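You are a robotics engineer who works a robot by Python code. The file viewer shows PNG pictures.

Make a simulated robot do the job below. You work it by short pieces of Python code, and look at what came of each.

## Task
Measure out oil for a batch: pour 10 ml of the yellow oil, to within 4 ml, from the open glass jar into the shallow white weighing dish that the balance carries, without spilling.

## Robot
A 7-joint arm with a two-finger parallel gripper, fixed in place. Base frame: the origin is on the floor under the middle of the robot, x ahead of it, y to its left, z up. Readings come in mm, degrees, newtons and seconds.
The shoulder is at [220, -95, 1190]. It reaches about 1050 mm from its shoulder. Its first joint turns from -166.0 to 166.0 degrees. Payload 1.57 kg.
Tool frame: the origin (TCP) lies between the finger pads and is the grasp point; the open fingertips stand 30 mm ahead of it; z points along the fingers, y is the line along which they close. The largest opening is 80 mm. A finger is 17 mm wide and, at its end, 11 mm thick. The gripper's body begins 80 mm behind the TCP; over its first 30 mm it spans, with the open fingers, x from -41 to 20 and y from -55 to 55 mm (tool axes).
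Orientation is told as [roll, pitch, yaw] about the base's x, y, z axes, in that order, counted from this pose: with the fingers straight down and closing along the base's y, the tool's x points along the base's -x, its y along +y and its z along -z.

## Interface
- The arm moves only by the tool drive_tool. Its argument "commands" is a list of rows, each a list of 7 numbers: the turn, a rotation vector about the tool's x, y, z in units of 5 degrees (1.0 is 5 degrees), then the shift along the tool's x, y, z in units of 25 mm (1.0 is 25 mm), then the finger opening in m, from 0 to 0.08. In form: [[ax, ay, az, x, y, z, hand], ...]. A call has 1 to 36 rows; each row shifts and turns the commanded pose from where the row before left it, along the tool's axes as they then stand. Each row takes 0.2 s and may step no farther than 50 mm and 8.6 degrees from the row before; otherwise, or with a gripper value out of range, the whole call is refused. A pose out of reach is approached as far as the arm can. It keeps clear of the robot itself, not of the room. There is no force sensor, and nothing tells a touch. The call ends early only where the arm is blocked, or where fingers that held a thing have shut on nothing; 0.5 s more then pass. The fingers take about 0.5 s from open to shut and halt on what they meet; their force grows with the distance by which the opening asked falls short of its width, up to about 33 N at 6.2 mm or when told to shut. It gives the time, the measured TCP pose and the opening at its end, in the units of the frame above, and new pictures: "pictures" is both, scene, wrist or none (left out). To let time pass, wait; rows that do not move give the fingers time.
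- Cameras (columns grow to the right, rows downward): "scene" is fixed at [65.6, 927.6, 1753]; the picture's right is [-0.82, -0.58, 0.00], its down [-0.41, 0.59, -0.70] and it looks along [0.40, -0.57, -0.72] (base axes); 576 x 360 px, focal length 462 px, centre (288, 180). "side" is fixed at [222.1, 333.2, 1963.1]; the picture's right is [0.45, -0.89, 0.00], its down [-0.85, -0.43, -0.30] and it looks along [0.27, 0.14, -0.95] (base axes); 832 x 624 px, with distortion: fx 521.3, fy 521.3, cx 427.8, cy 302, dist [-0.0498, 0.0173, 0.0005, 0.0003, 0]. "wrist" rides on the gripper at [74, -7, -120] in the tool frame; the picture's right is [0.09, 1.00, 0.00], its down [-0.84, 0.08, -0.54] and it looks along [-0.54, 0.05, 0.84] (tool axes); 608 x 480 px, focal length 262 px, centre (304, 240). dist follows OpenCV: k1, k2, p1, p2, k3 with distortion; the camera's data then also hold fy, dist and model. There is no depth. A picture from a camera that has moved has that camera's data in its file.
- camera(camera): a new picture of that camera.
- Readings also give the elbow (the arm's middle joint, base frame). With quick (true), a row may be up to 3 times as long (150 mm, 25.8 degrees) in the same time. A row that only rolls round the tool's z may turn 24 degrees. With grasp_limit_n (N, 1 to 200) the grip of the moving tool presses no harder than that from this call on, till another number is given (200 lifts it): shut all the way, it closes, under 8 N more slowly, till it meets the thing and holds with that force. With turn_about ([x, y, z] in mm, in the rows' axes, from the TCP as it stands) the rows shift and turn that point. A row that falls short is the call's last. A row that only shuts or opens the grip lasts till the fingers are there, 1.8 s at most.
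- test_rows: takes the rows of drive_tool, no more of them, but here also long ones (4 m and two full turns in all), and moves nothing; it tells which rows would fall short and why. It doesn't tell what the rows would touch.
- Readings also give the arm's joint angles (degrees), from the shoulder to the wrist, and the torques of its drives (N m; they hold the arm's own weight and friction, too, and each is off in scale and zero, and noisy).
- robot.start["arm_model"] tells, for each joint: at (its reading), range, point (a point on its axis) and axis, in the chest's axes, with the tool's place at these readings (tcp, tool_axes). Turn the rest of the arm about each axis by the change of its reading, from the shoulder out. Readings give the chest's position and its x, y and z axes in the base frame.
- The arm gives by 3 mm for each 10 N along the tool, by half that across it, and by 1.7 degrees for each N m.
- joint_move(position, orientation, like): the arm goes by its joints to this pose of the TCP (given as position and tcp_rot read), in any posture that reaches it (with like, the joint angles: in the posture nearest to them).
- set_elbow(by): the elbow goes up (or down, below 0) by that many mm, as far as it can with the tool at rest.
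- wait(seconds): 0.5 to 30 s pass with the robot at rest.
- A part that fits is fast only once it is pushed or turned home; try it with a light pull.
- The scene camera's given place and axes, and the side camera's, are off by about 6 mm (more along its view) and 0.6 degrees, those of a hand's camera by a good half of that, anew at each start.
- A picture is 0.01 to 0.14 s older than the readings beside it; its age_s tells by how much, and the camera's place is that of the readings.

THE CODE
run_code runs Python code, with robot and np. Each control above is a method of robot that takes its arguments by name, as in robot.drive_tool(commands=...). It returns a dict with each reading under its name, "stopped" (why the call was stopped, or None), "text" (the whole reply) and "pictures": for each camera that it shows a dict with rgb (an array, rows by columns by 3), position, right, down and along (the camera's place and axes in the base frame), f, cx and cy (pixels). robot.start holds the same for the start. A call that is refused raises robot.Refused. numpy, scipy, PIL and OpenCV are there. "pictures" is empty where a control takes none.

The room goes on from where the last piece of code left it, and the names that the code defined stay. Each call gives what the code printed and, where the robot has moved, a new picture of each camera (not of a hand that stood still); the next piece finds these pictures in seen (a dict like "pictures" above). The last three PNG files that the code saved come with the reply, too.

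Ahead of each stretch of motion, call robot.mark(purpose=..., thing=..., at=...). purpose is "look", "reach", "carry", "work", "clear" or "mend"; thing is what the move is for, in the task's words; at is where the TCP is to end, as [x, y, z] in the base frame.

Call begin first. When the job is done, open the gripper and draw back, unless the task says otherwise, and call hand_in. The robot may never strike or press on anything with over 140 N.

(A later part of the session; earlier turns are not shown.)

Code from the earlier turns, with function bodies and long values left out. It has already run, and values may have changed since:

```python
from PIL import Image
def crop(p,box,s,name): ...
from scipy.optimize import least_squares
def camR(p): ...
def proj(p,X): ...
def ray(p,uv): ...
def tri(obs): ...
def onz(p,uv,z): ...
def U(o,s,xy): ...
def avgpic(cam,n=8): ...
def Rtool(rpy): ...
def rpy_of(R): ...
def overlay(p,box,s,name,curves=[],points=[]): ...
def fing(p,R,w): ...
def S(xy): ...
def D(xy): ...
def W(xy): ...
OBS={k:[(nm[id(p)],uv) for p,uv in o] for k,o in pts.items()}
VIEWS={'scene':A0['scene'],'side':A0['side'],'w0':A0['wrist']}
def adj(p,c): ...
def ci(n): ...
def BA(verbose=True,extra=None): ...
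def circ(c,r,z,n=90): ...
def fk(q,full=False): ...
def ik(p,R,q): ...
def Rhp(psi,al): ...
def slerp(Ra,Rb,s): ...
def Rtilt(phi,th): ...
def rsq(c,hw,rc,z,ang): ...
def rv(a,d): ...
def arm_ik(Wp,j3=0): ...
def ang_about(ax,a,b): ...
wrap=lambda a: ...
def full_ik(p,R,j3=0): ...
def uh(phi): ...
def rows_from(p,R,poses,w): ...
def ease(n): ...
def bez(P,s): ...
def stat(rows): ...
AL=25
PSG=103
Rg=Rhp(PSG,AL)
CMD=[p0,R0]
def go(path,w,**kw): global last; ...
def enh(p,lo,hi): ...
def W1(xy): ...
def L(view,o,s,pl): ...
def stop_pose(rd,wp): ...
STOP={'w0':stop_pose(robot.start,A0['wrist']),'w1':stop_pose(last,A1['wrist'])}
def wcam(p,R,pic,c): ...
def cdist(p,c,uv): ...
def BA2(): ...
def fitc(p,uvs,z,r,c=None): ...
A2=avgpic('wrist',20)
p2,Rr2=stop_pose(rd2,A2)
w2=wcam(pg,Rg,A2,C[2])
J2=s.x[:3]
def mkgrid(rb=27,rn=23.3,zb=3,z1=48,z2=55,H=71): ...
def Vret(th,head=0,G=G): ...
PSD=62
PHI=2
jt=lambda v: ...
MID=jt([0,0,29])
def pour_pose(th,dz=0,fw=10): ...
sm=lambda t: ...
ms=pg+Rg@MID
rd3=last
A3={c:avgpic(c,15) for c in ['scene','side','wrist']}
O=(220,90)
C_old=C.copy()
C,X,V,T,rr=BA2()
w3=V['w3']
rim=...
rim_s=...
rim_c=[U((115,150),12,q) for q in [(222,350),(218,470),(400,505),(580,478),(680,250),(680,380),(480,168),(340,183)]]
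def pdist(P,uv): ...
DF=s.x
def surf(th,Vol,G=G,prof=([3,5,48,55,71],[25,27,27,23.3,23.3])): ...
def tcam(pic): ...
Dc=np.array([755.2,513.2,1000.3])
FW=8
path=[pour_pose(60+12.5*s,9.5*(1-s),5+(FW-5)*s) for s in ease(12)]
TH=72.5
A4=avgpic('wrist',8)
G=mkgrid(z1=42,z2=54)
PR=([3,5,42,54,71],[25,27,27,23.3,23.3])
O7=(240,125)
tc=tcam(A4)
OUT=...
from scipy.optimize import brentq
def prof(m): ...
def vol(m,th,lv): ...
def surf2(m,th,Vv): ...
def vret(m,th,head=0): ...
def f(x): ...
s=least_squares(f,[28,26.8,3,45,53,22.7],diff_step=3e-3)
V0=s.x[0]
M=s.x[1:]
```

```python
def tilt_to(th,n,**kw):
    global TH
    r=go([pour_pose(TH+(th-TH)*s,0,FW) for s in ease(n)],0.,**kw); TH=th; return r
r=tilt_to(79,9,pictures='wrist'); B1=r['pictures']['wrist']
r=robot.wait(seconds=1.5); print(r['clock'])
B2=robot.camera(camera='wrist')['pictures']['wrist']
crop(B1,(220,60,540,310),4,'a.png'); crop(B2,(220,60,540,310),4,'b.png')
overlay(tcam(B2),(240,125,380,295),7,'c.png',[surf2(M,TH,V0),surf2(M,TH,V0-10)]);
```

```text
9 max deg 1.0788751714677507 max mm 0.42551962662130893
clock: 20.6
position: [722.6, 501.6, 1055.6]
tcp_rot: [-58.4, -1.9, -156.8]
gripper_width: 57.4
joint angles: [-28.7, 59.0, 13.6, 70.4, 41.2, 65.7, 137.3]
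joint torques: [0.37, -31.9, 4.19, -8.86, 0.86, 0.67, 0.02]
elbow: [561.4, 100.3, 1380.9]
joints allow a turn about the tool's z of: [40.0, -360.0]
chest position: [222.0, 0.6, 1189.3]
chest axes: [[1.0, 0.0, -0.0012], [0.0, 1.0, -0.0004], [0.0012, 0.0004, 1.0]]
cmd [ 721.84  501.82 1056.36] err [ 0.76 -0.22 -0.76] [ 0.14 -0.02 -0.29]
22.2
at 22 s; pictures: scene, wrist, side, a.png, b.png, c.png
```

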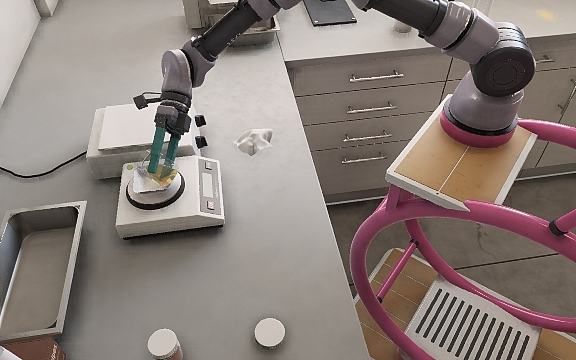

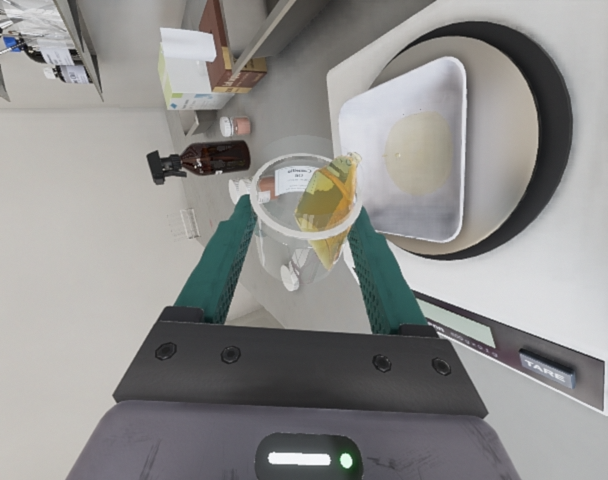

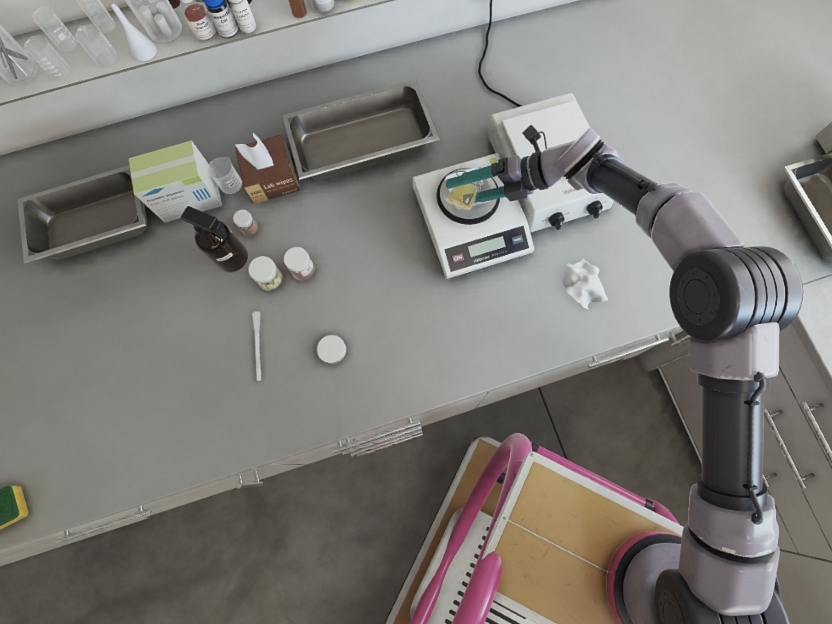

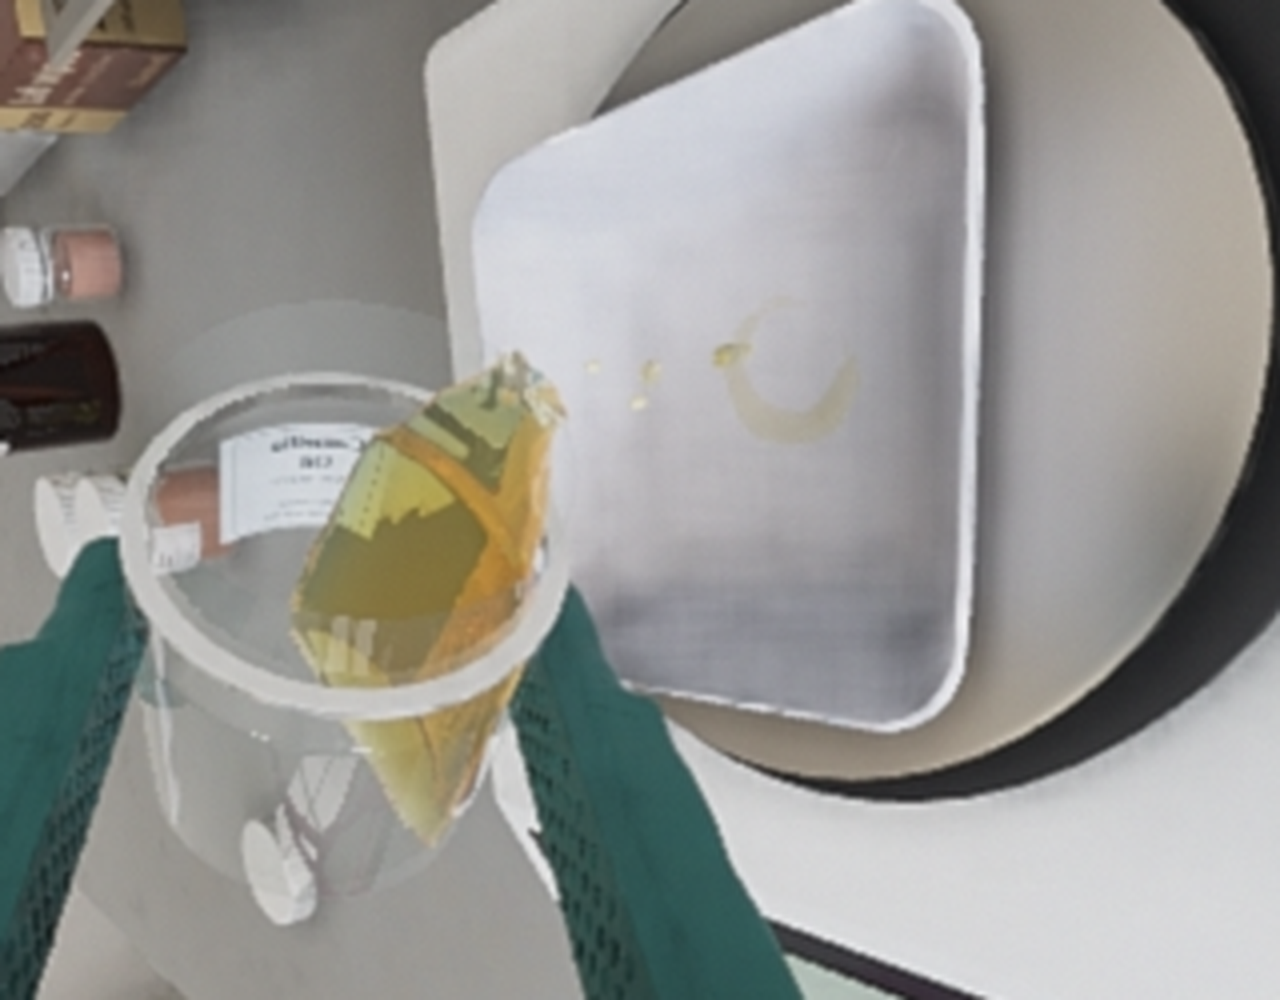

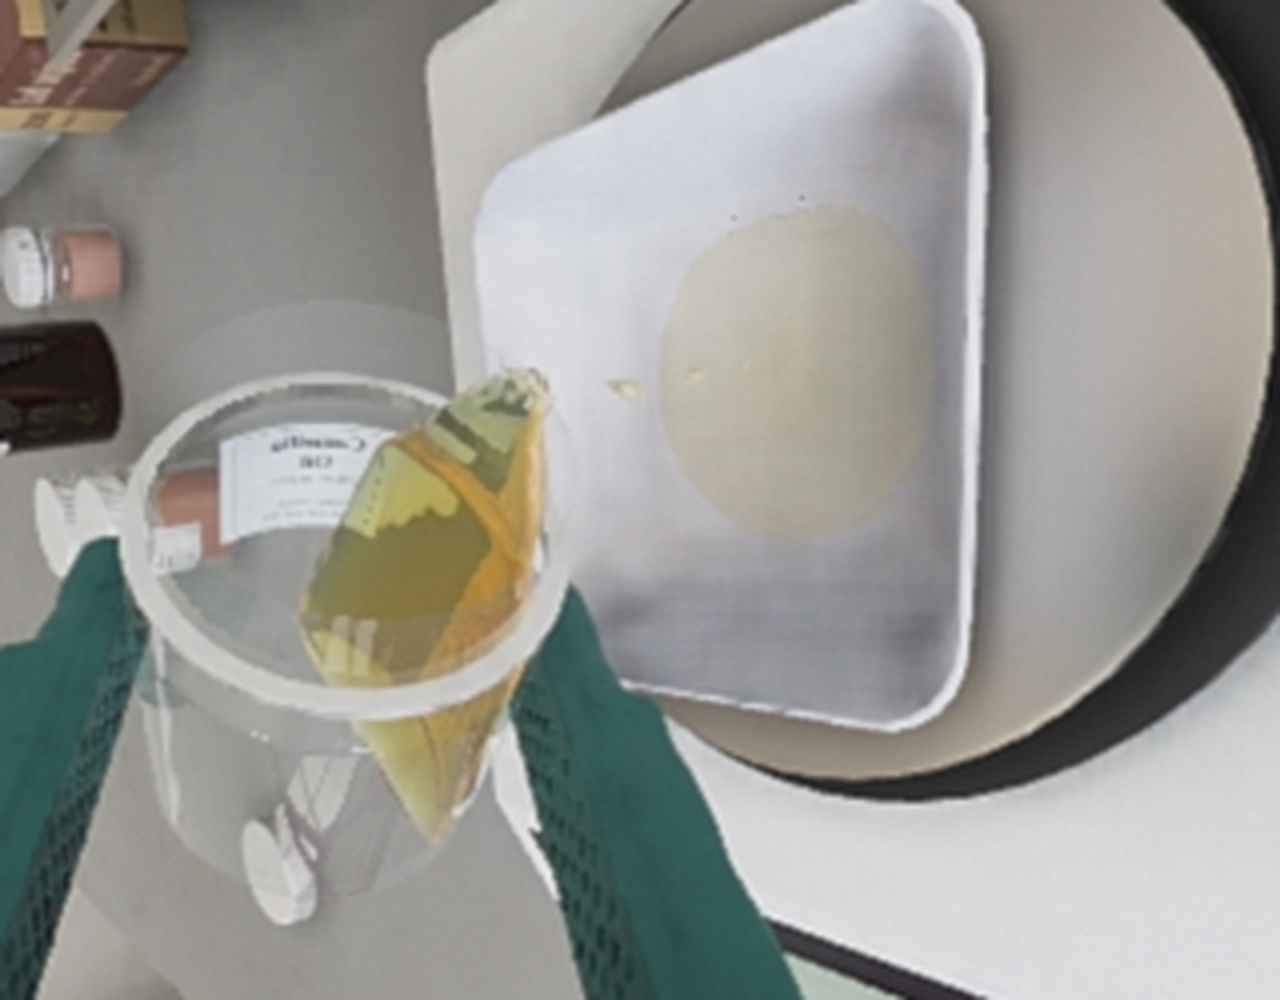

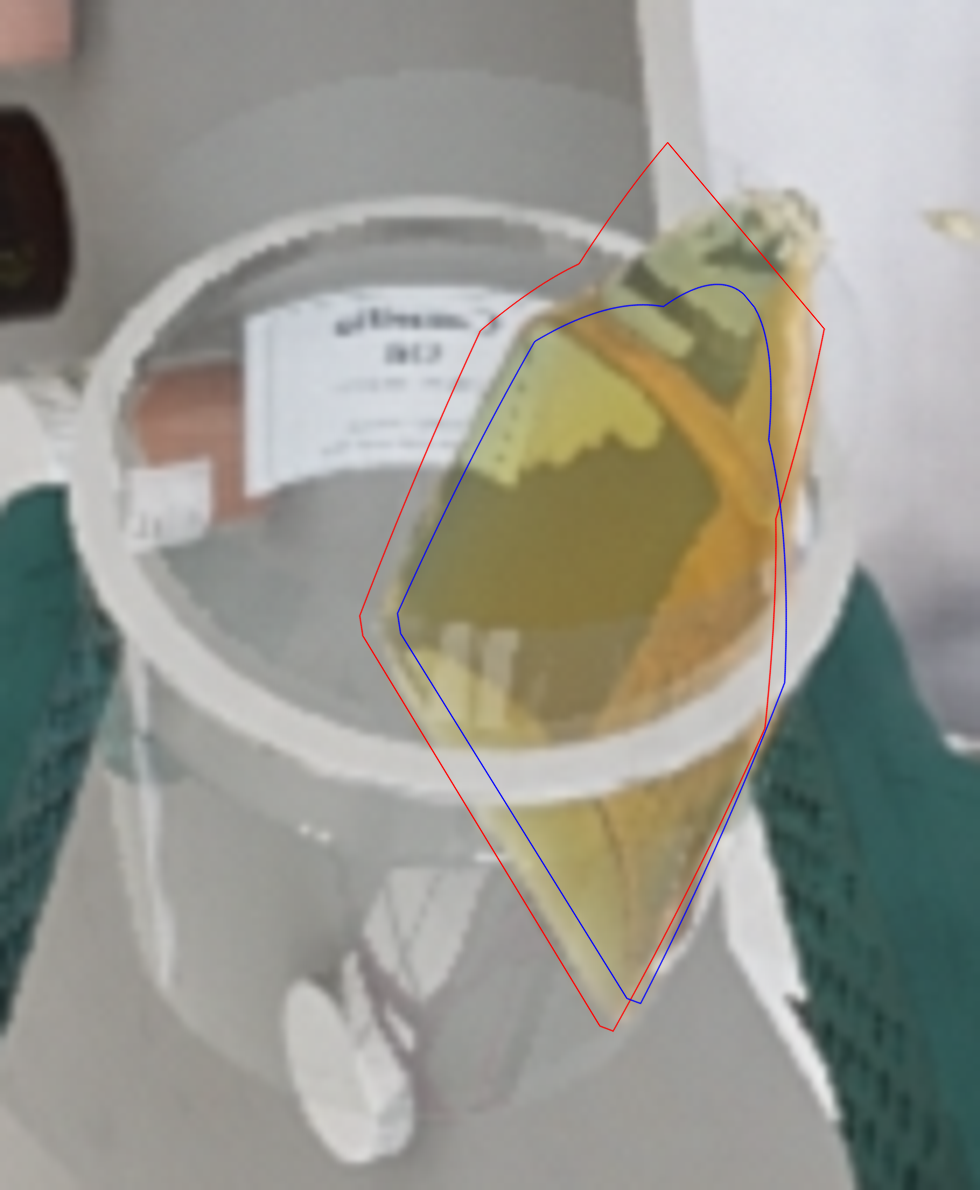

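```python
from scipy.ndimage import map_coordinates
def edgeprof(pic,th,part,m=None):
    m=M if m is None else m
    im=pic.get('f32',pic['rgb'].astype(float)); Y=((im[...,0]+im[...,1])/2-im[...,2])
    t=np.radians(th); l0=brentq(lambda l:vol(m,th,l)-8,-40,60); l1=brentq(lambda l:vol(m,th,l)-40,-40,60); lvs=np.linspace(l0,l1,80); out=[]
    for lv in lvs:
        if part=='chord':
            y=np.linspace(-17,-2,25); z=np.full(25,m[1]); x=(z*np.cos(t)-lv)/np.sin(t)
        else:
            z=np.linspace(26,40,25); x=(z*np.cos(t)-lv)/np.sin(t); y=np.sqrt(np.clip(m[0]**2-x*x,0,None))
        uv=proj(tc,jt(np.c_[x,y,z]))-.5; out.append([map_coordinates(I,[uv[:,1],uv[:,0]],order=1).mean() for I in (Y,im[...,2])])
    return np.array([vol(m,th,l) for l in lvs]),np.array(out)
import matplotlib
```

```text
Traceback (most recent call last):
  File "code25", line 14, in <module>
    import matplotlib
ModuleNotFoundError: No module named 'matplotlib'
at 22 s; pictures: none, as the robot has not moved
```

```python
print((proj(tc,jt([[5,-17,2.4],[5,-2,2.4],[14,23,30]]))-O7)*7)
def edgevol(pic,th):
    o=[]
    for part in ('chord','side'):
        v,pr=edgeprof(pic,th,part); g=-np.gradient(pr[:,0]) if part=='chord' else np.gradient(pr[:,1])
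        i=g.argmax(); k=(g>.5*g[i])&(np.abs(np.arange(80)-i)<12); o.append((v[k]*g[k]).sum()/g[k].sum())
    return np.array(o)
B3=avgpic('wrist',5)
for n,p,t in (('60',A3['wrist'],60),('72.5',A4,72.5),('B1',B1,79),('B2',B2,79),('B3',B3,79)): print(n,edgevol(p,t))
crop(B3,(220,60,540,310),4,'a.png')
```

```text
[[542.75 965.51]
 [468.17 841.49]
 [455.86 443.75]]
60 [28.44 28.3 ]
72.5 [30.09 28.47]
B1 [27.82 26.39]
B2 [25.01 21.83]
B3 [24.31 21.57]
at 26 s; pictures: a.png
```

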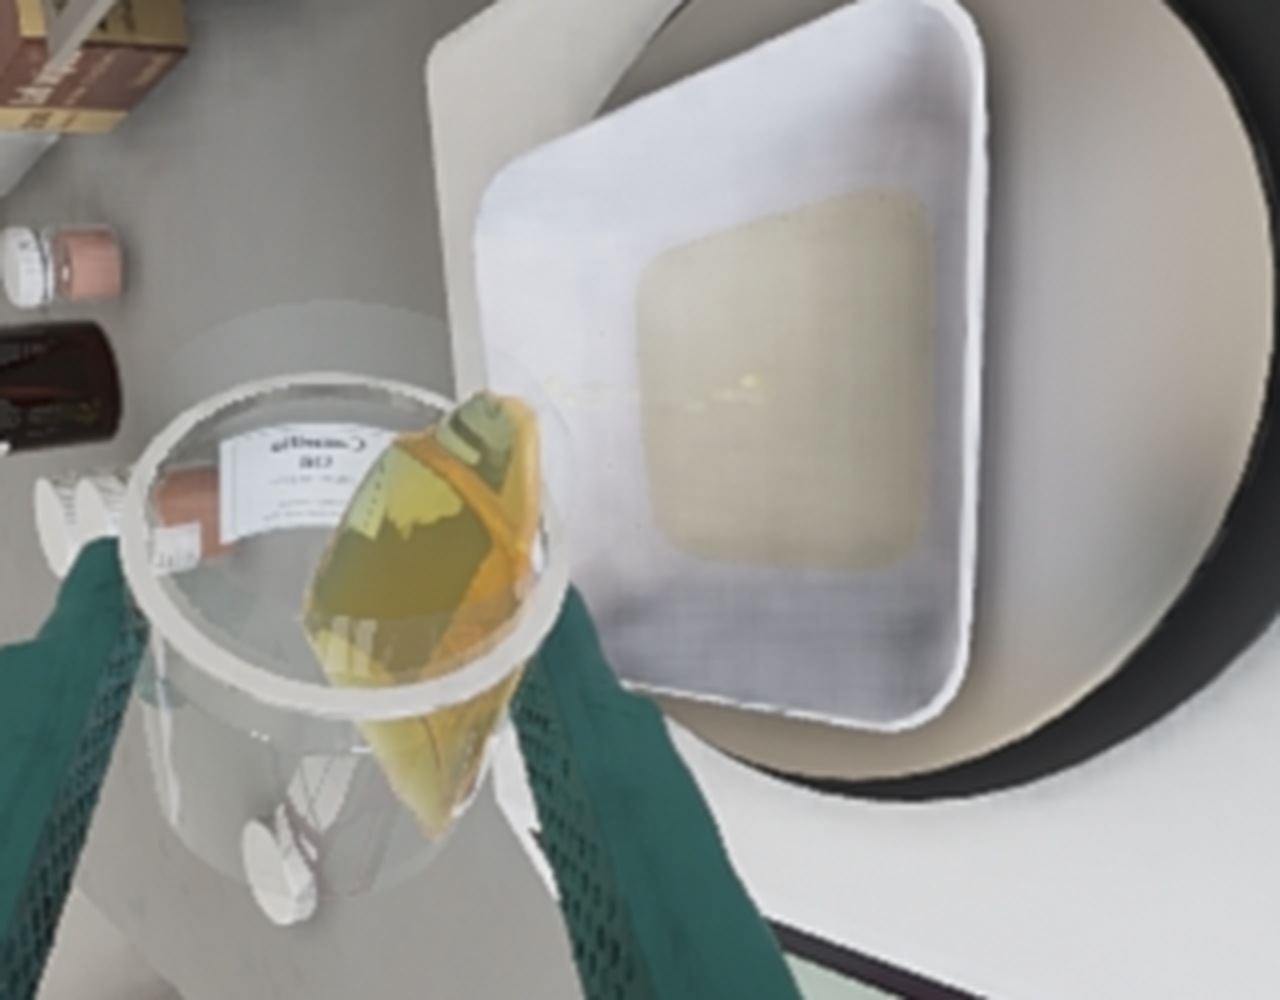

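```python
B4=avgpic('wrist',10); print(edgevol(B4,79))
overlay(tcam(B4),(240,125,380,295),7,'a.png',[surf2(M,TH,22),surf2(M,TH,18.5)])
crop(B4,(240,125,380,295),7,'b.png')
for p,t in ((A4,72.5),(B4,79)):
  for part in ('chord','side'):
    v,pr=edgeprof(p,t,part); print(part,[(round(a,1),int(b),int(c)) for a,(b,c) in zip(v[20::3].tolist(),pr[20::3])])
crop(B4,(220,60,540,310),4,'c.png')
```

```text
[23.52 20.3 ]
chord [(14.0, 65, 102), (15.0, 64, 105), (16.0, 62, 108), (17.1, 61, 112), (18.3, 58, 115), (19.4, 56, 120), (20.6, 53, 126), (21.8, 51, 131), (23.0, 48, 134), (24.3, 46, 137), (25.6, 43, 141), (26.9, 39, 147), (28.3, 33, 153), (29.7, 26, 152), (31.1, 18, 148), (32.6, 11, 148), (34.1, 6, 151), (35.7, 3, 156), (37.3, 2, 159), (38.9, 2, 160)]
side [(14.0, 76, 100), (15.0, 72, 105), (16.0, 67, 110), (17.1, 62, 115), (18.3, 57, 120), (19.4, 52, 125), (20.6, 46, 130), (21.8, 41, 135), (23.0, 36, 139), (24.3, 30, 139), (25.6, 24, 128), (26.9, 17, 124), (28.3, 8, 162), (29.7, 0, 201), (31.1, -4, 213), (32.6, -6, 215), (34.1, -6, 215), (35.7, -6, 215), (37.3, -7, 215), (38.9, -7, 214)]
chord [(14.0, 52, 114), (15.0, 50, 117), (16.0, 48, 122), (17.1, 46, 126), (18.2, 43, 132), (19.4, 40, 138), (20.6, 36, 143), (21.8, 31, 148), (23.1, 25, 148), (24.4, 18, 146), (25.7, 11, 145), (27.1, 6, 148), (28.5, 3, 151), (30.0, 2, 153), (31.4, 2, 153), (32.9, 2, 153), (34.4, 2, 153), (35.9, 2, 153), (37.4, 2, 154), (39.0, 2, 154)]
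side [(14.0, 44, 126), (15.0, 38, 130), (16.0, 32, 135), (17.1, 26, 139), (18.2, 19, 144), (19.4, 11, 157), (20.6, 4, 181), (21.8, 0, 200), (23.1, -4, 206), (24.4, -5, 207), (25.7, -6, 207), (27.1, -6, 207), (28.5, -6, 207), (30.0, -6, 208), (31.4, -6, 209), (32.9, -6, 210), (34.4, -6, 209), (35.9, -6, 209), (37.4, -6, 210), (39.0, -6, 210)]
at 30 s; pictures: a.png, b.png, c.png
```

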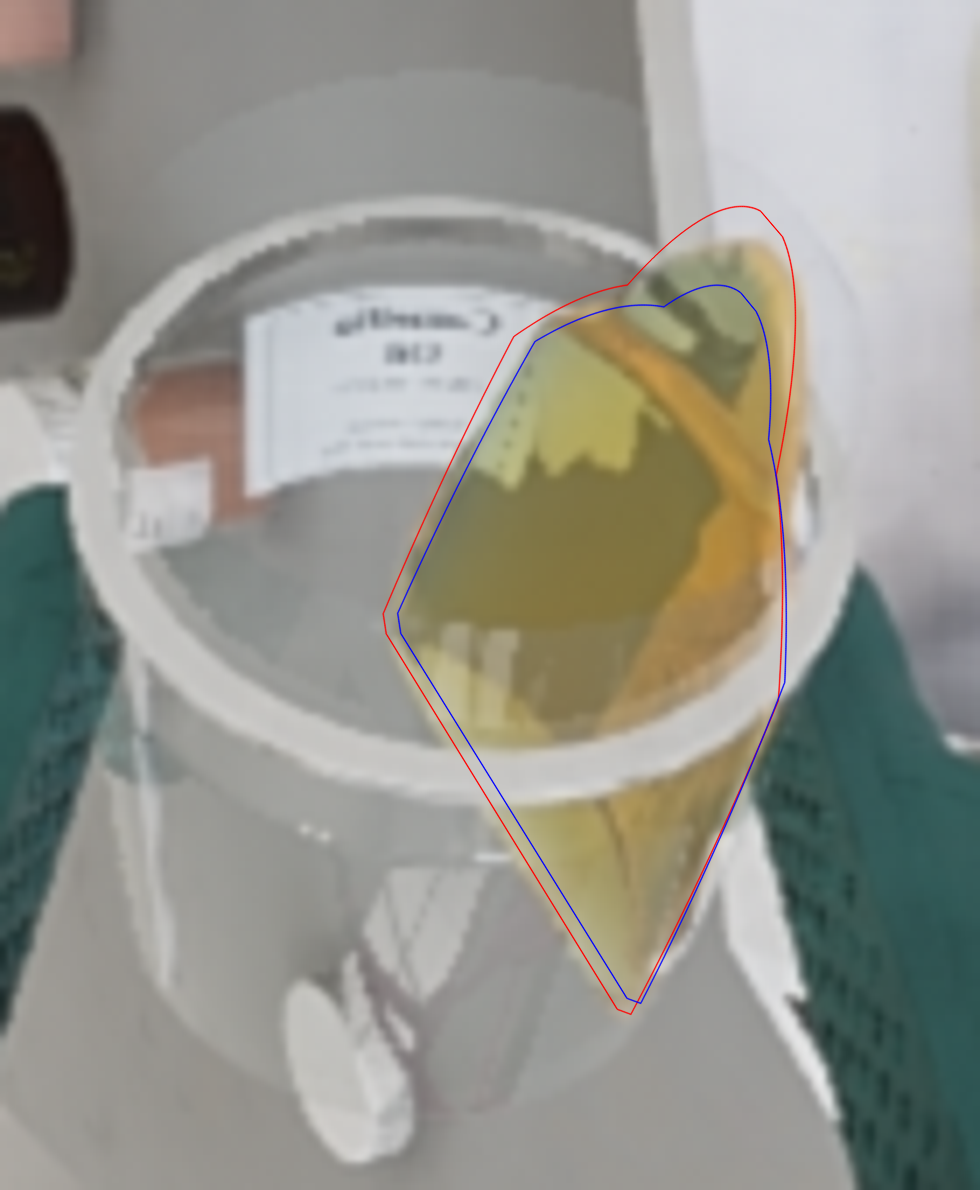

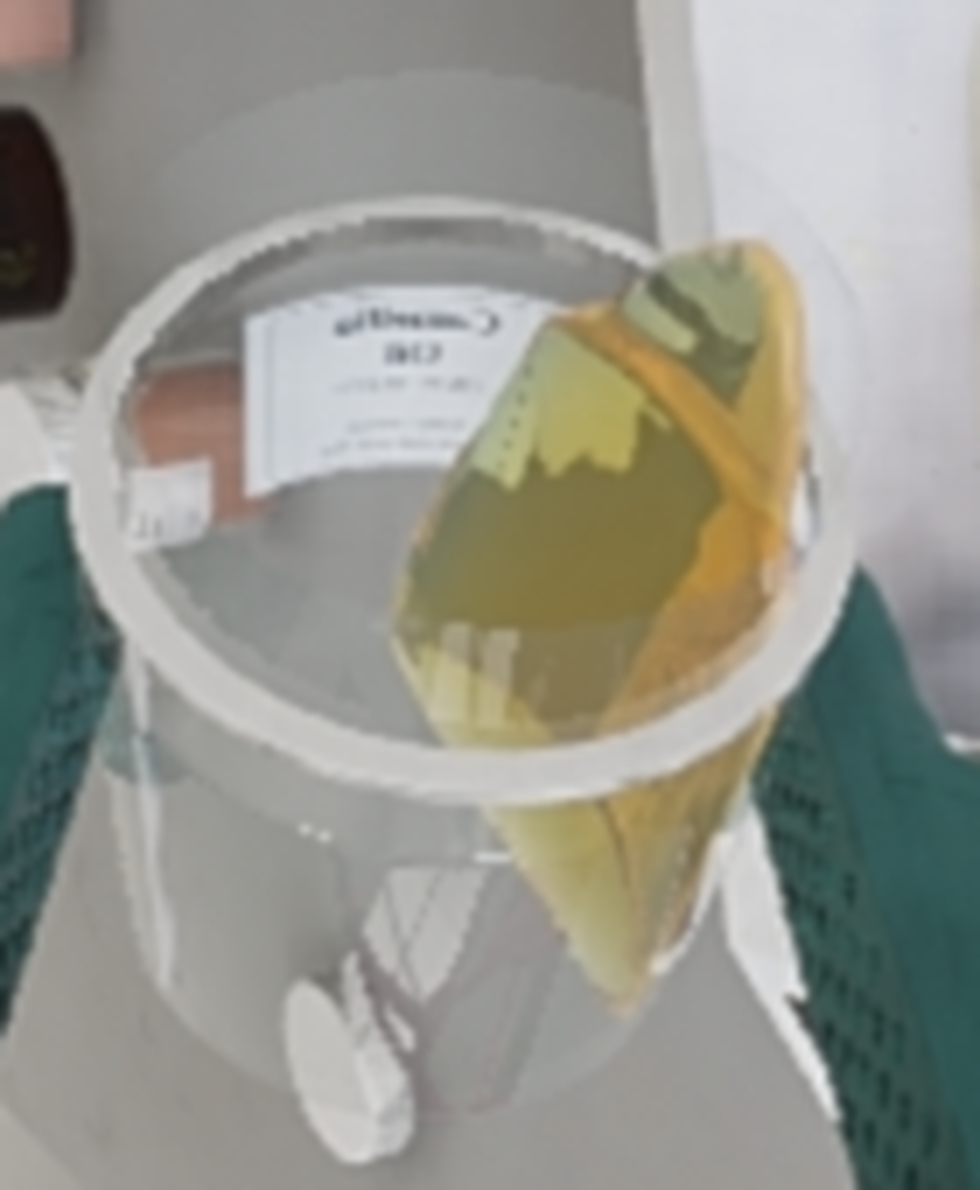

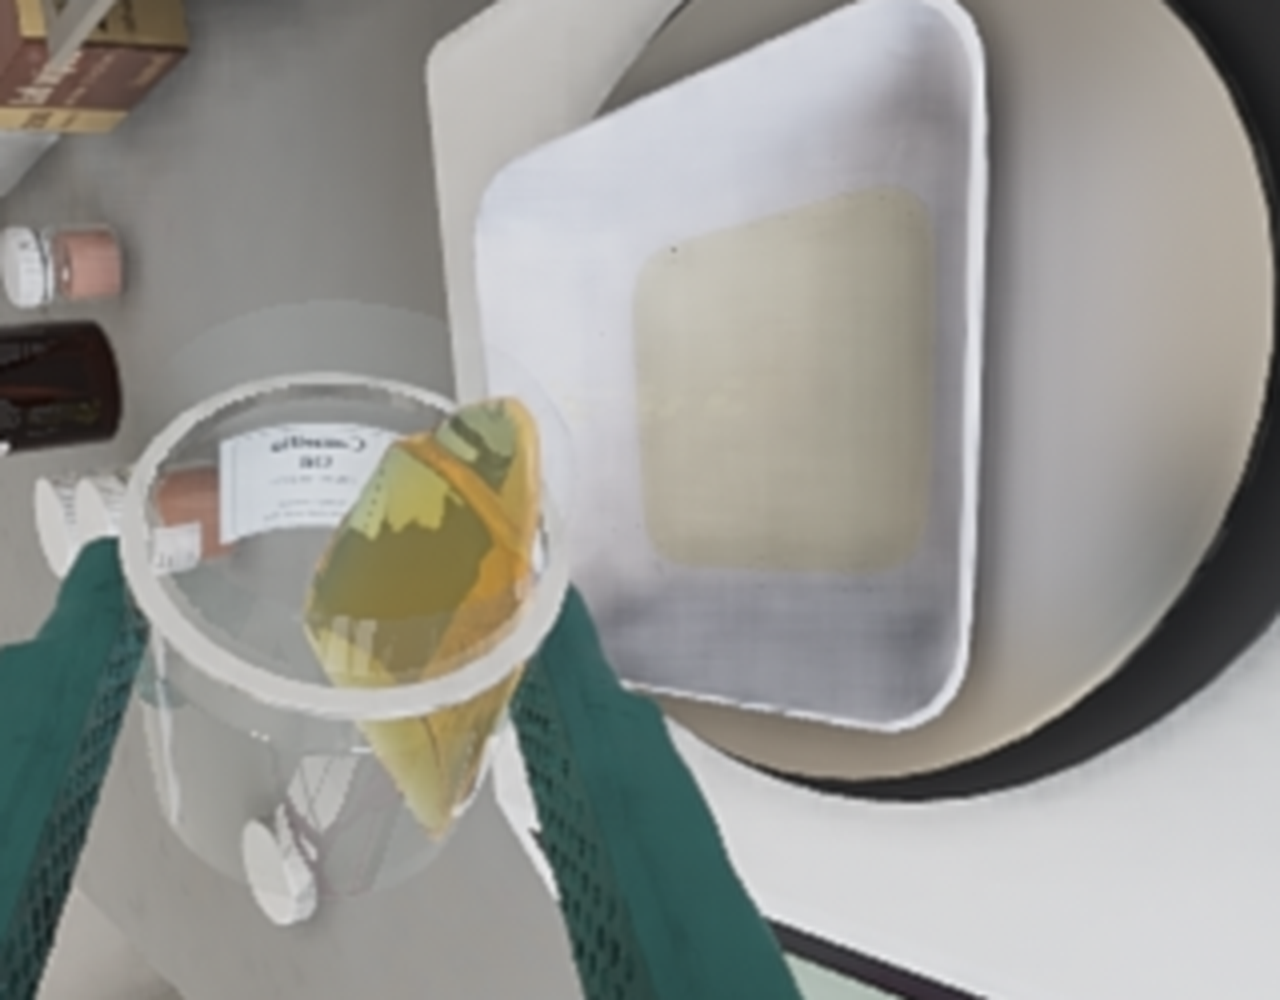

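```python
pb=pour_pose(80.8,0,FW)
path=[pour_pose(79+1.8*s,0,FW) for s in ease(4)]+[pb]*18+[pour_pose(80.8-20.8*s,9.5*s,FW+(5-FW)*s) for s in ease(10)]
go(path,0.); TH=60; rd5=last
B5=avgpic('wrist',15); print(edgevol(A3['wrist'],60),edgevol(B5,60))
overlay(tcam(B5),(240,125,380,295),7,'a.png',[surf2(M,TH,V0),surf2(M,TH,V0-10)])
crop(B5,(220,60,560,310),4,'b.png')
for p,t in ((A3['wrist'],60),(B5,60)):
  for part in ('chord','side'):
    v,pr=edgeprof(p,t,part); print(part,[(round(a,1),int(b),int(c)) for a,(b,c) in zip(v[17::3].tolist(),pr[17::3])])
```

```text
32 max deg 3.078400000000005 max mm 2.192640898688064
clock: 37.3
position: [712.7, 501.3, 1065.2]
tcp_rot: [-51.1, 15.8, -155.7]
gripper_width: 57.4
joint angles: [-29.0, 52.0, 15.6, 81.3, 49.7, 46.6, 125.3]
joint torques: [0.33, -29.92, 3.95, -8.2, 0.67, 0.39, 0.08]
elbow: [534.5, 91.1, 1426.2]
joints allow a turn about the tool's z of: [50.0, -360.0]
chest position: [221.9, 0.5, 1189.3]
chest axes: [[1.0, 0.0, -0.0011], [0.0, 1.0, -0.0004], [0.0011, 0.0004, 1.0]]
cmd [ 713.49  501.53 1066.21] err [-0.79 -0.23 -1.01] [-0.01 -0.14 -0.06]
[28.44 28.3 ] [19.28 17.38]
chord [(12.8, 64, 111), (13.7, 63, 112), (14.7, 63, 112), (15.8, 63, 112), (16.9, 62, 115), (18.0, 60, 119), (19.2, 57, 124), (20.4, 54, 128), (21.6, 51, 132), (22.9, 48, 137), (24.2, 44, 142), (25.5, 39, 148), (26.9, 33, 156), (28.3, 24, 156), (29.7, 15, 145), (31.2, 7, 143), (32.7, 2, 148), (34.2, 1, 149), (35.7, 1, 150), (37.3, 1, 150), (38.9, 1, 150)]
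side [(12.8, 65, 78), (13.7, 63, 85), (14.7, 63, 92), (15.8, 64, 103), (16.9, 62, 112), (18.0, 57, 117), (19.2, 51, 121), (20.4, 46, 126), (21.6, 40, 131), (22.9, 35, 133), (24.2, 31, 125), (25.5, 26, 114), (26.9, 18, 121), (28.3, 9, 160), (29.7, 1, 198), (31.2, -3, 211), (32.7, -5, 211), (34.2, -6, 210), (35.7, -6, 209), (37.3, -6, 210), (38.9, -6, 212)]
chord [(12.8, 47, 135), (13.7, 44, 139), (14.7, 42, 141), (15.8, 39, 144), (16.9, 35, 149), (18.0, 29, 155), (19.2, 21, 157), (20.4, 13, 149), (21.6, 6, 143), (22.9, 2, 143), (24.2, 1, 145), (25.5, 1, 146), (26.9, 1, 145), (28.3, 1, 145), (29.7, 1, 145), (31.2, 1, 146), (32.7, 1, 146), (34.2, 1, 147), (35.7, 1, 147), (37.3, 1, 147), (38.9, 1, 148)]
side [(12.8, 43, 108), (13.7, 39, 110), (14.7, 35, 114), (15.8, 26, 121), (16.9, 14, 144), (18.0, 5, 172), (19.2, 0, 190), (20.4, -1, 196), (21.6, -3, 196), (22.9, -4, 202), (24.2, -5, 206), (25.5, -5, 207), (26.9, -5, 207), (28.3, -5, 208), (29.7, -5, 208), (31.2, -5, 208), (32.7, -6, 208), (34.2, -6, 207), (35.7, -6, 207), (37.3, -6, 208), (38.9, -6, 209)]
at 38 s; pictures: scene, wrist, side, a.png, b.png
```

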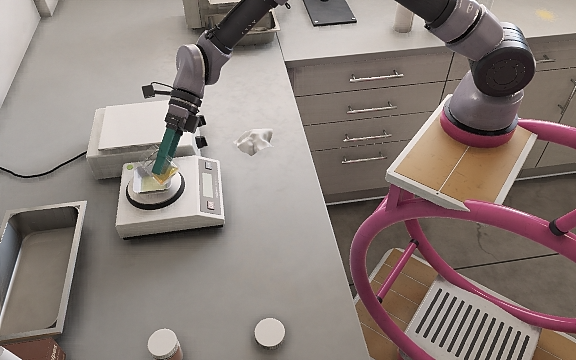

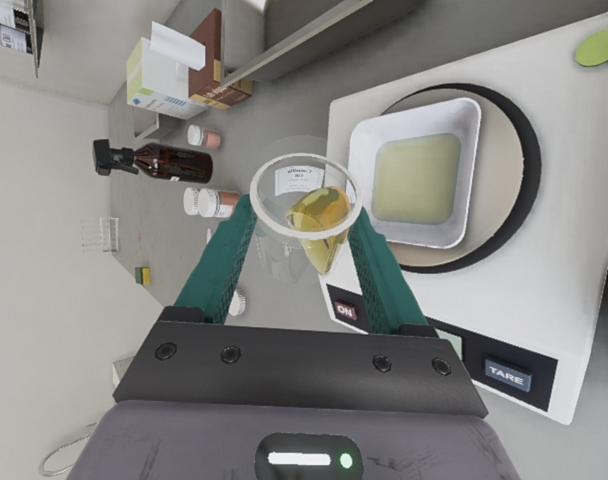

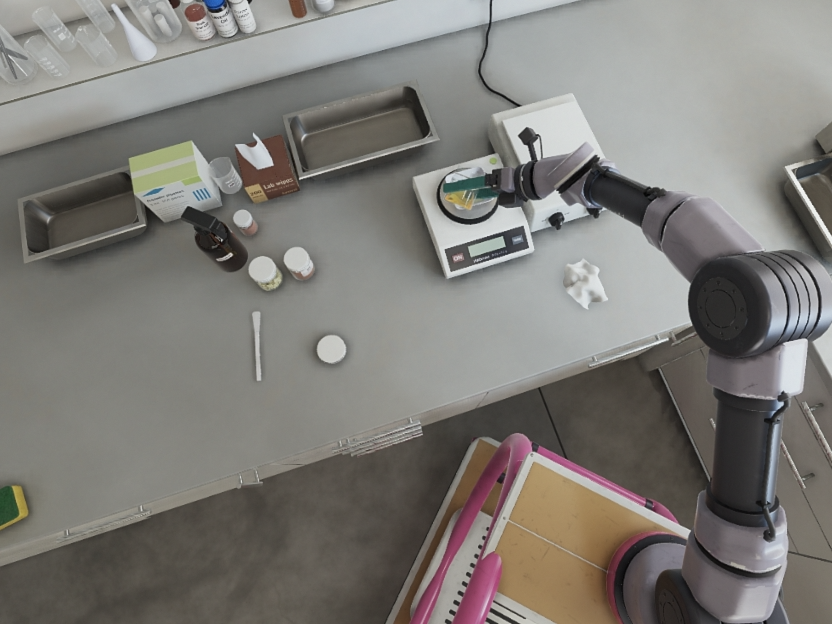

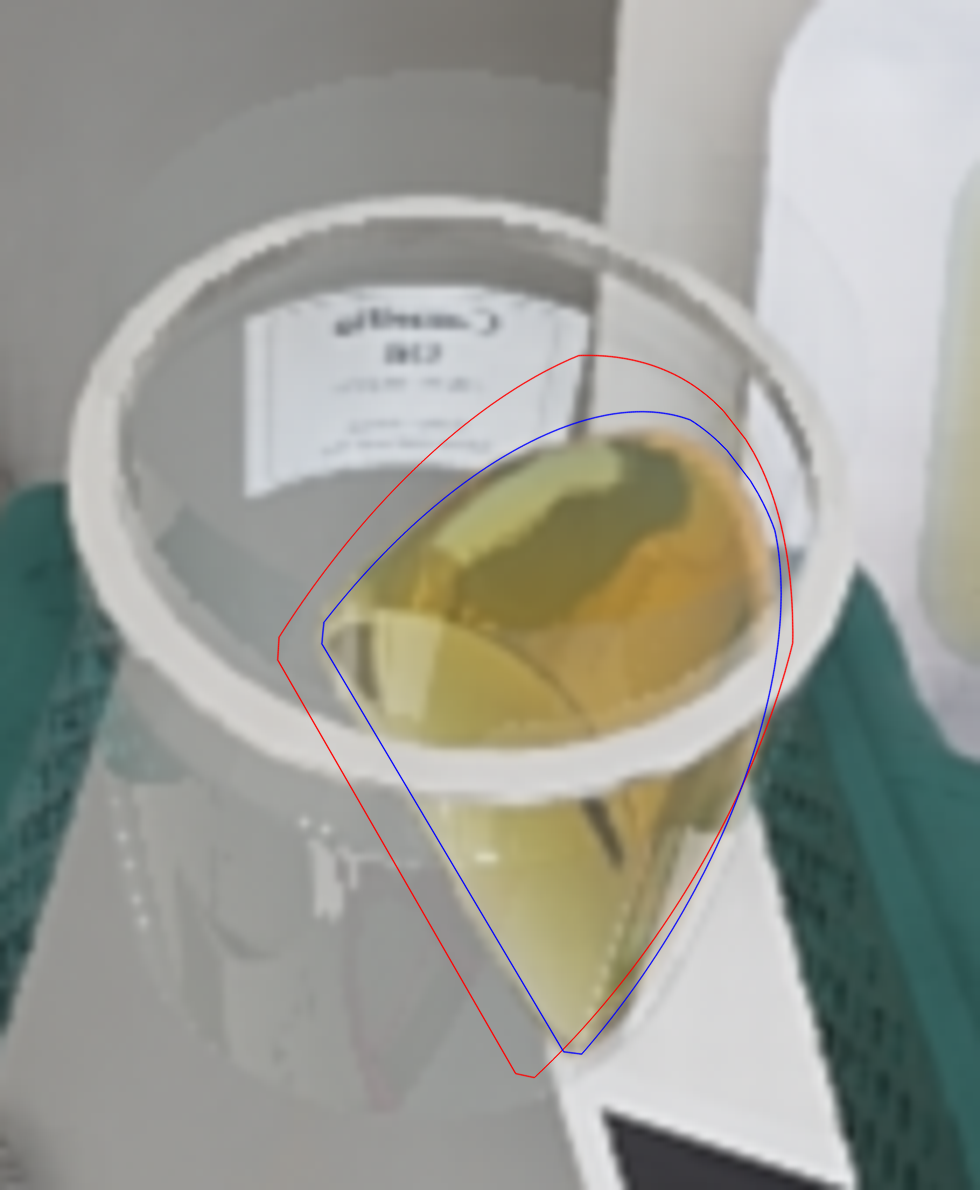

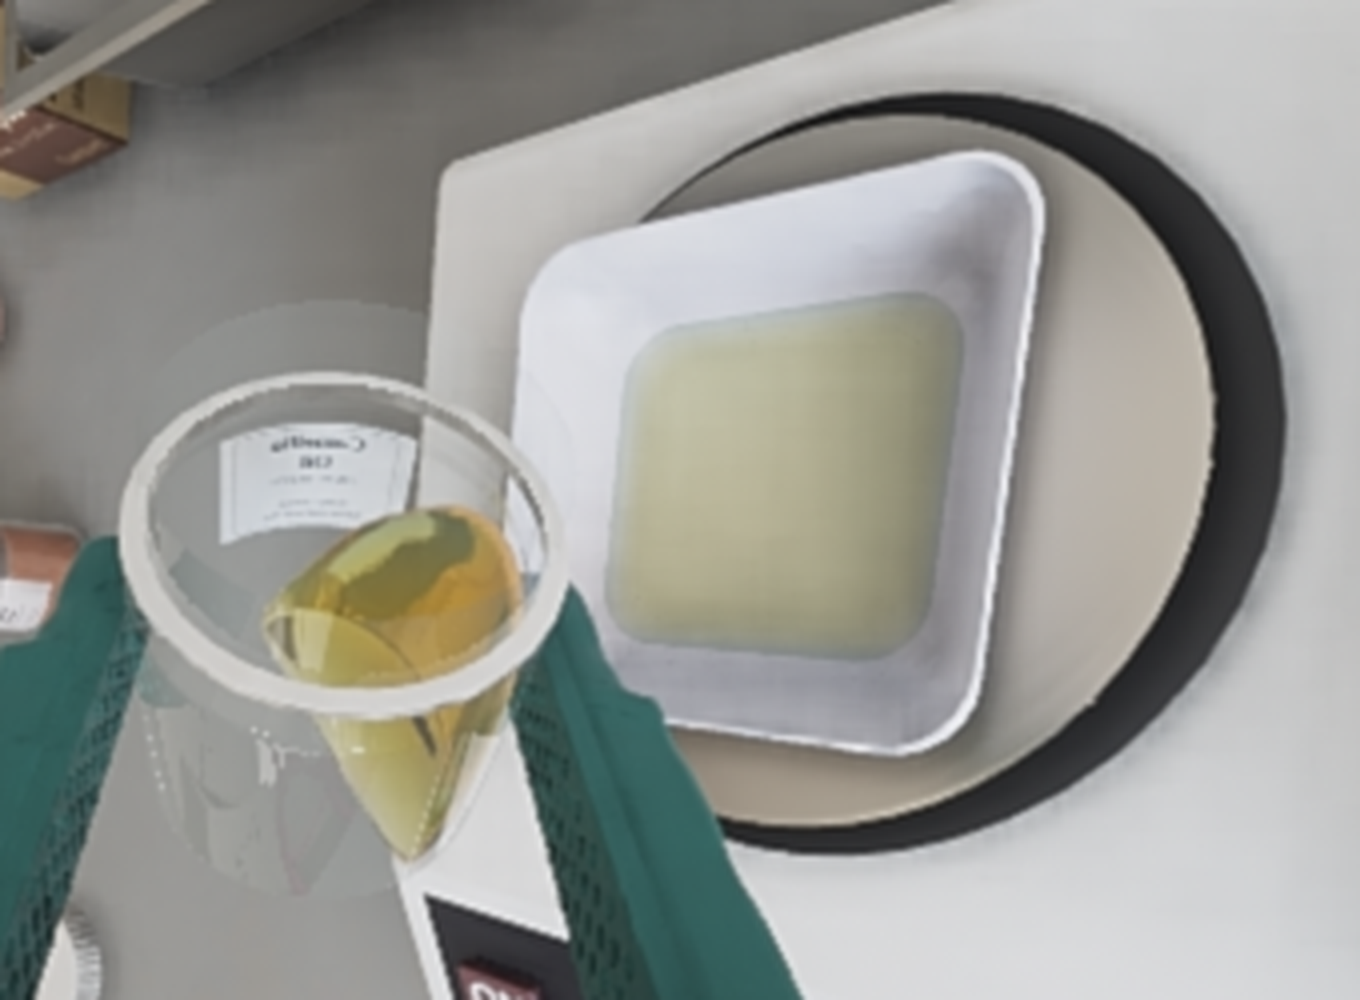

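```python
me2=CMD[0]+CMD[1]@MID; ms2=ms+[0,0,-.3]
path=[]
for i in range(29,-1,-1):
    m=bez([ms2,ms2+[0,0,150],me2+[-230,0,35],me2],sm(i/28)); R=Rtilt(PHI,60*sm((i-15)/15))@Rhp(PSG+(PSD-PSG)*sm((i-6)/21),AL)
    path.append((m-R@MID,R))
t=robot.test_rows(commands=rows_from(*CMD,path,0))['text']; print(t); assert 'every row' in t
robot.mark(purpose='carry',thing='open glass jar',at=[float(v) for v in path[-1][0]])
go(path,0.); rd6=last
A6=avgpic('wrist',15); print(stop_pose(rd6,A6)[0],p2)
crop(enh(A6,70,210),(230,130,380,310),7,'a.png')
Image.fromarray(np.dstack([A2['rgb'][...,1],A6['rgb'][...,1],A6['rgb'][...,1]])).resize((1216,960)).save('b.png')
```

```text
every row is in reach
30 max deg 6.306435472139755 max mm 30.442963666194068
clock: 44.2
position: [262.8, 534.8, 935.6]
tcp_rot: [0.2, 65.1, -77.2]
gripper_width: 57.4
joint angles: [-66.7, 55.0, 13.6, 122.6, 138.0, 67.4, -28.4]
joint torques: [-0.42, -24.11, 3.02, -1.75, -0.08, 0.47, 0.13]
elbow: [358.1, 259.8, 1406.4]
joints allow a turn about the tool's z of: [260.0, -200.0]
chest position: [221.5, 0.9, 1189.4]
chest axes: [[1.0, 0.0, -0.0007], [0.0, 1.0, -0.0007], [0.0007, 0.0007, 1.0]]
cmd [262.32 534.32 935.19] err [0.48 0.48 0.41] [ 0.12 -0.06 -0.38]
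[262.72 534.73 936.15] [261.91 534.47 935.55]
at 44 s; pictures: scene, wrist, side, a.png, b.png
```

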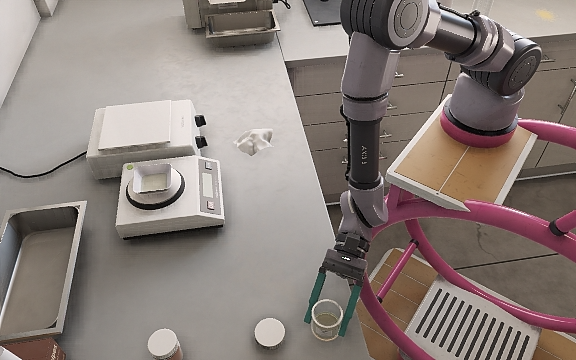

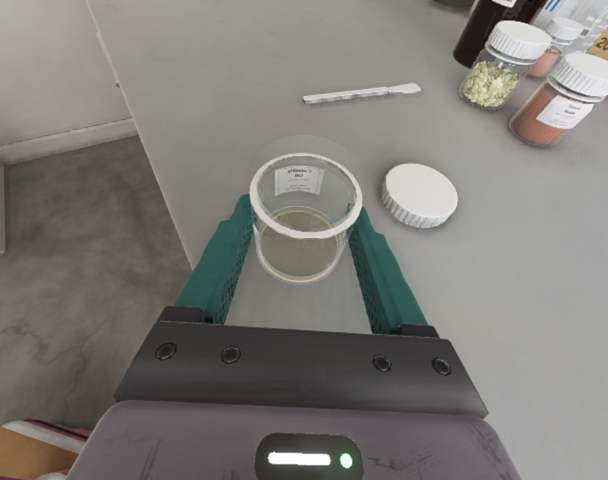

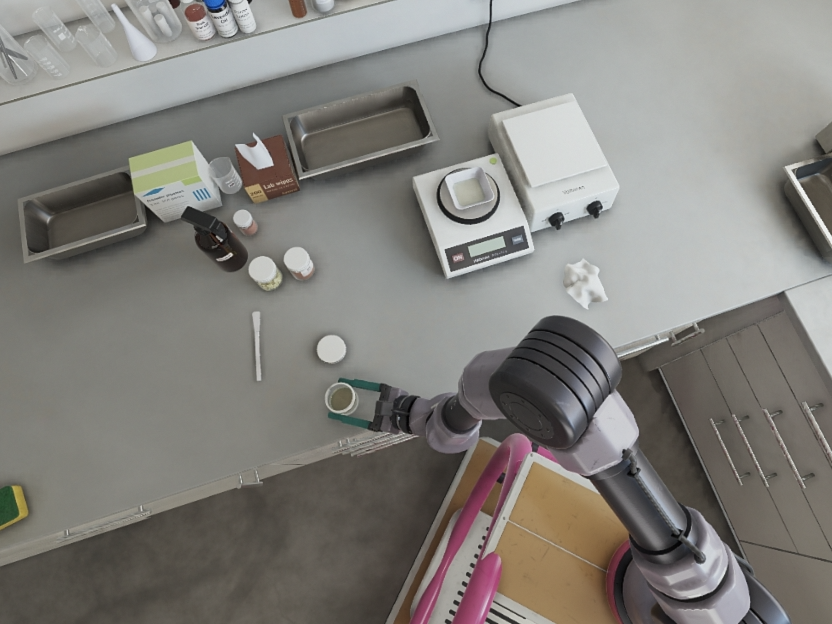

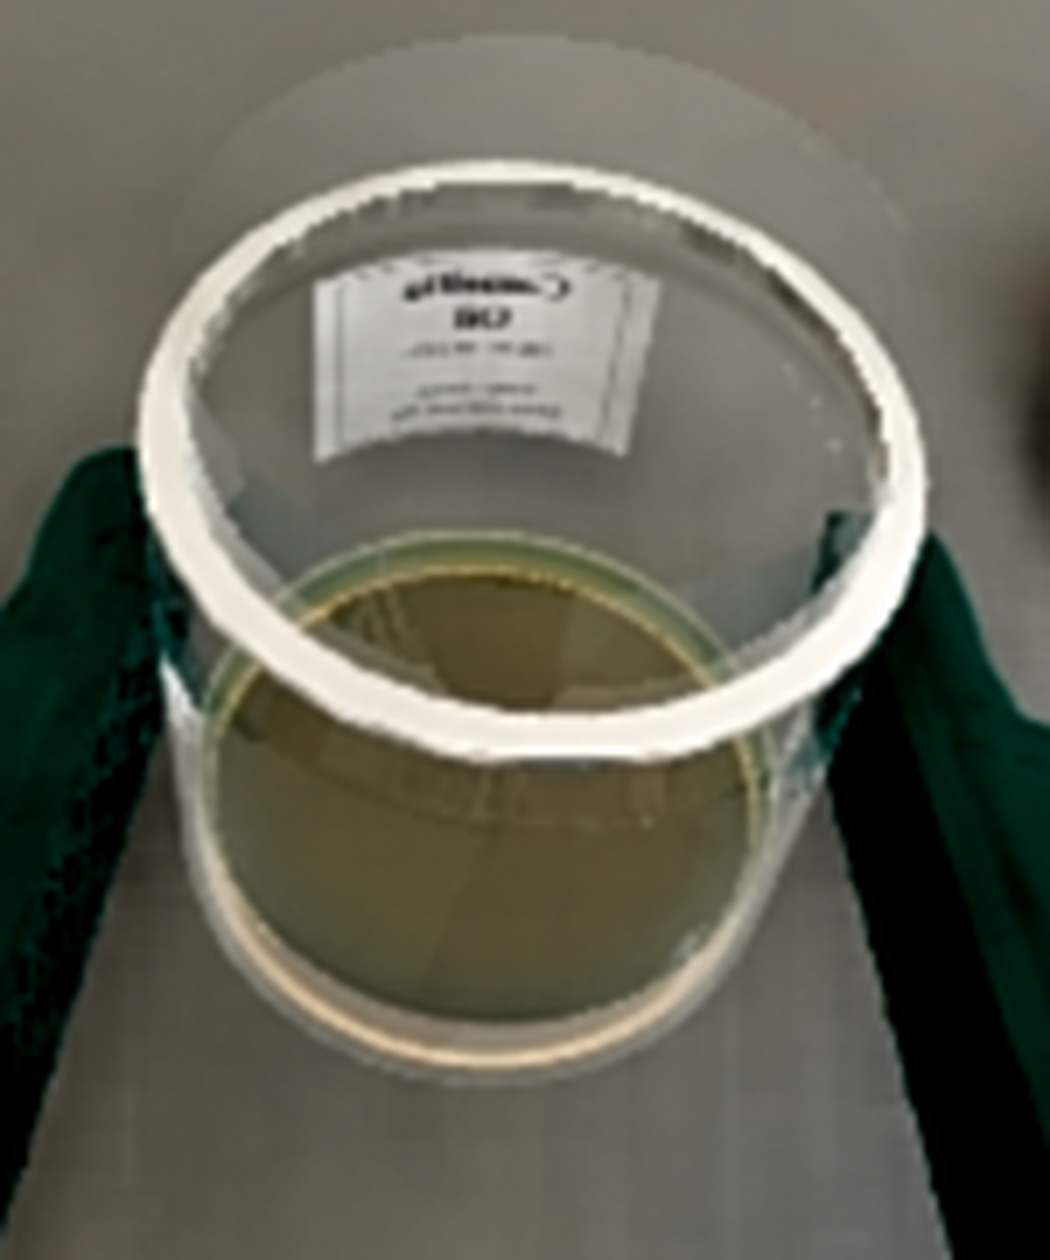

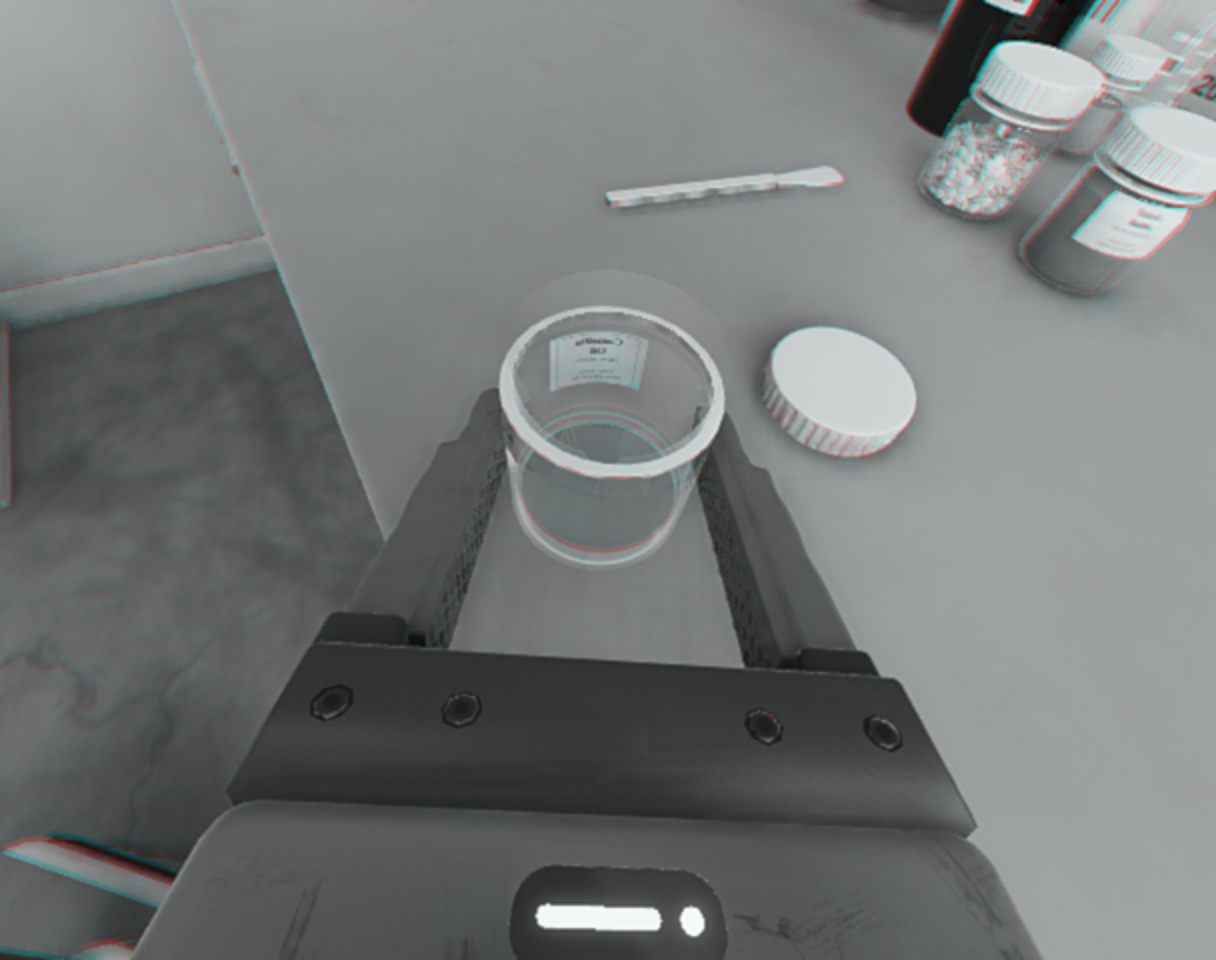

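```python
def lev(q): return least_squares(lambda z:[cdist(w2,np.r_[J2[:2],z[0],27],U((230,130),7,q))],[915]).x[0]
d=np.array([lev((480,502))-lev((478,531)),lev((510,1004))-lev((505,1025))]); ml=d*np.pi*27**2/1000; print(d,ml)
assert 7.5<ml.mean()<12.5
a=CMD[0].copy(); pend=a-95*Rg[:,2]+[0,0,100]
path=[(a,Rg)]+[(bez([a,a-70*Rg[:,2],a-95*Rg[:,2]+[0,0,25],pend],s),Rg) for s in ease(10)]
t=robot.test_rows(commands=rows_from(*CMD,path,.08))['text']; print(t); assert 'every row' in t
robot.mark(purpose='clear',thing='open glass jar',at=[float(v) for v in pend])
go(path,.08)
E={c:avgpic(c,6) for c in ('scene','side')}
crop(E['side'],(400,140,560,290),6,'a.png'); crop(E['scene'],(100,140,240,250),7,'b.png')
```

```text
[4.49 4.27] [10.28  9.78]
every row is in reach
11 max deg 0.0 max mm 23.374071993206133
clock: 47.1
position: [282.5, 450.7, 1075.7]
tcp_rot: [0.1, 65.1, -77.3]
gripper_width: 79.7
joint angles: [-59.9, 31.4, 14.9, 139.5, 133.8, 61.6, -18.7]
joint torques: [-0.2, -18.64, 2.3, -3.59, 0.03, 0.69, 0.05]
elbow: [338.8, 135.1, 1541.2]
joints allow a turn about the tool's z of: [230.0, -170.0]
chest position: [221.5, 0.5, 1189.4]
chest axes: [[1.0, 0.0, -0.0008], [0.0, 1.0, -0.0004], [0.0008, 0.0004, 1.0]]
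cmd [ 281.69  450.43 1075.34] err [0.81 0.27 0.36] [ 0.11 -0.02 -0.39]
at 47 s; pictures: scene, wrist, side, a.png, b.png
```

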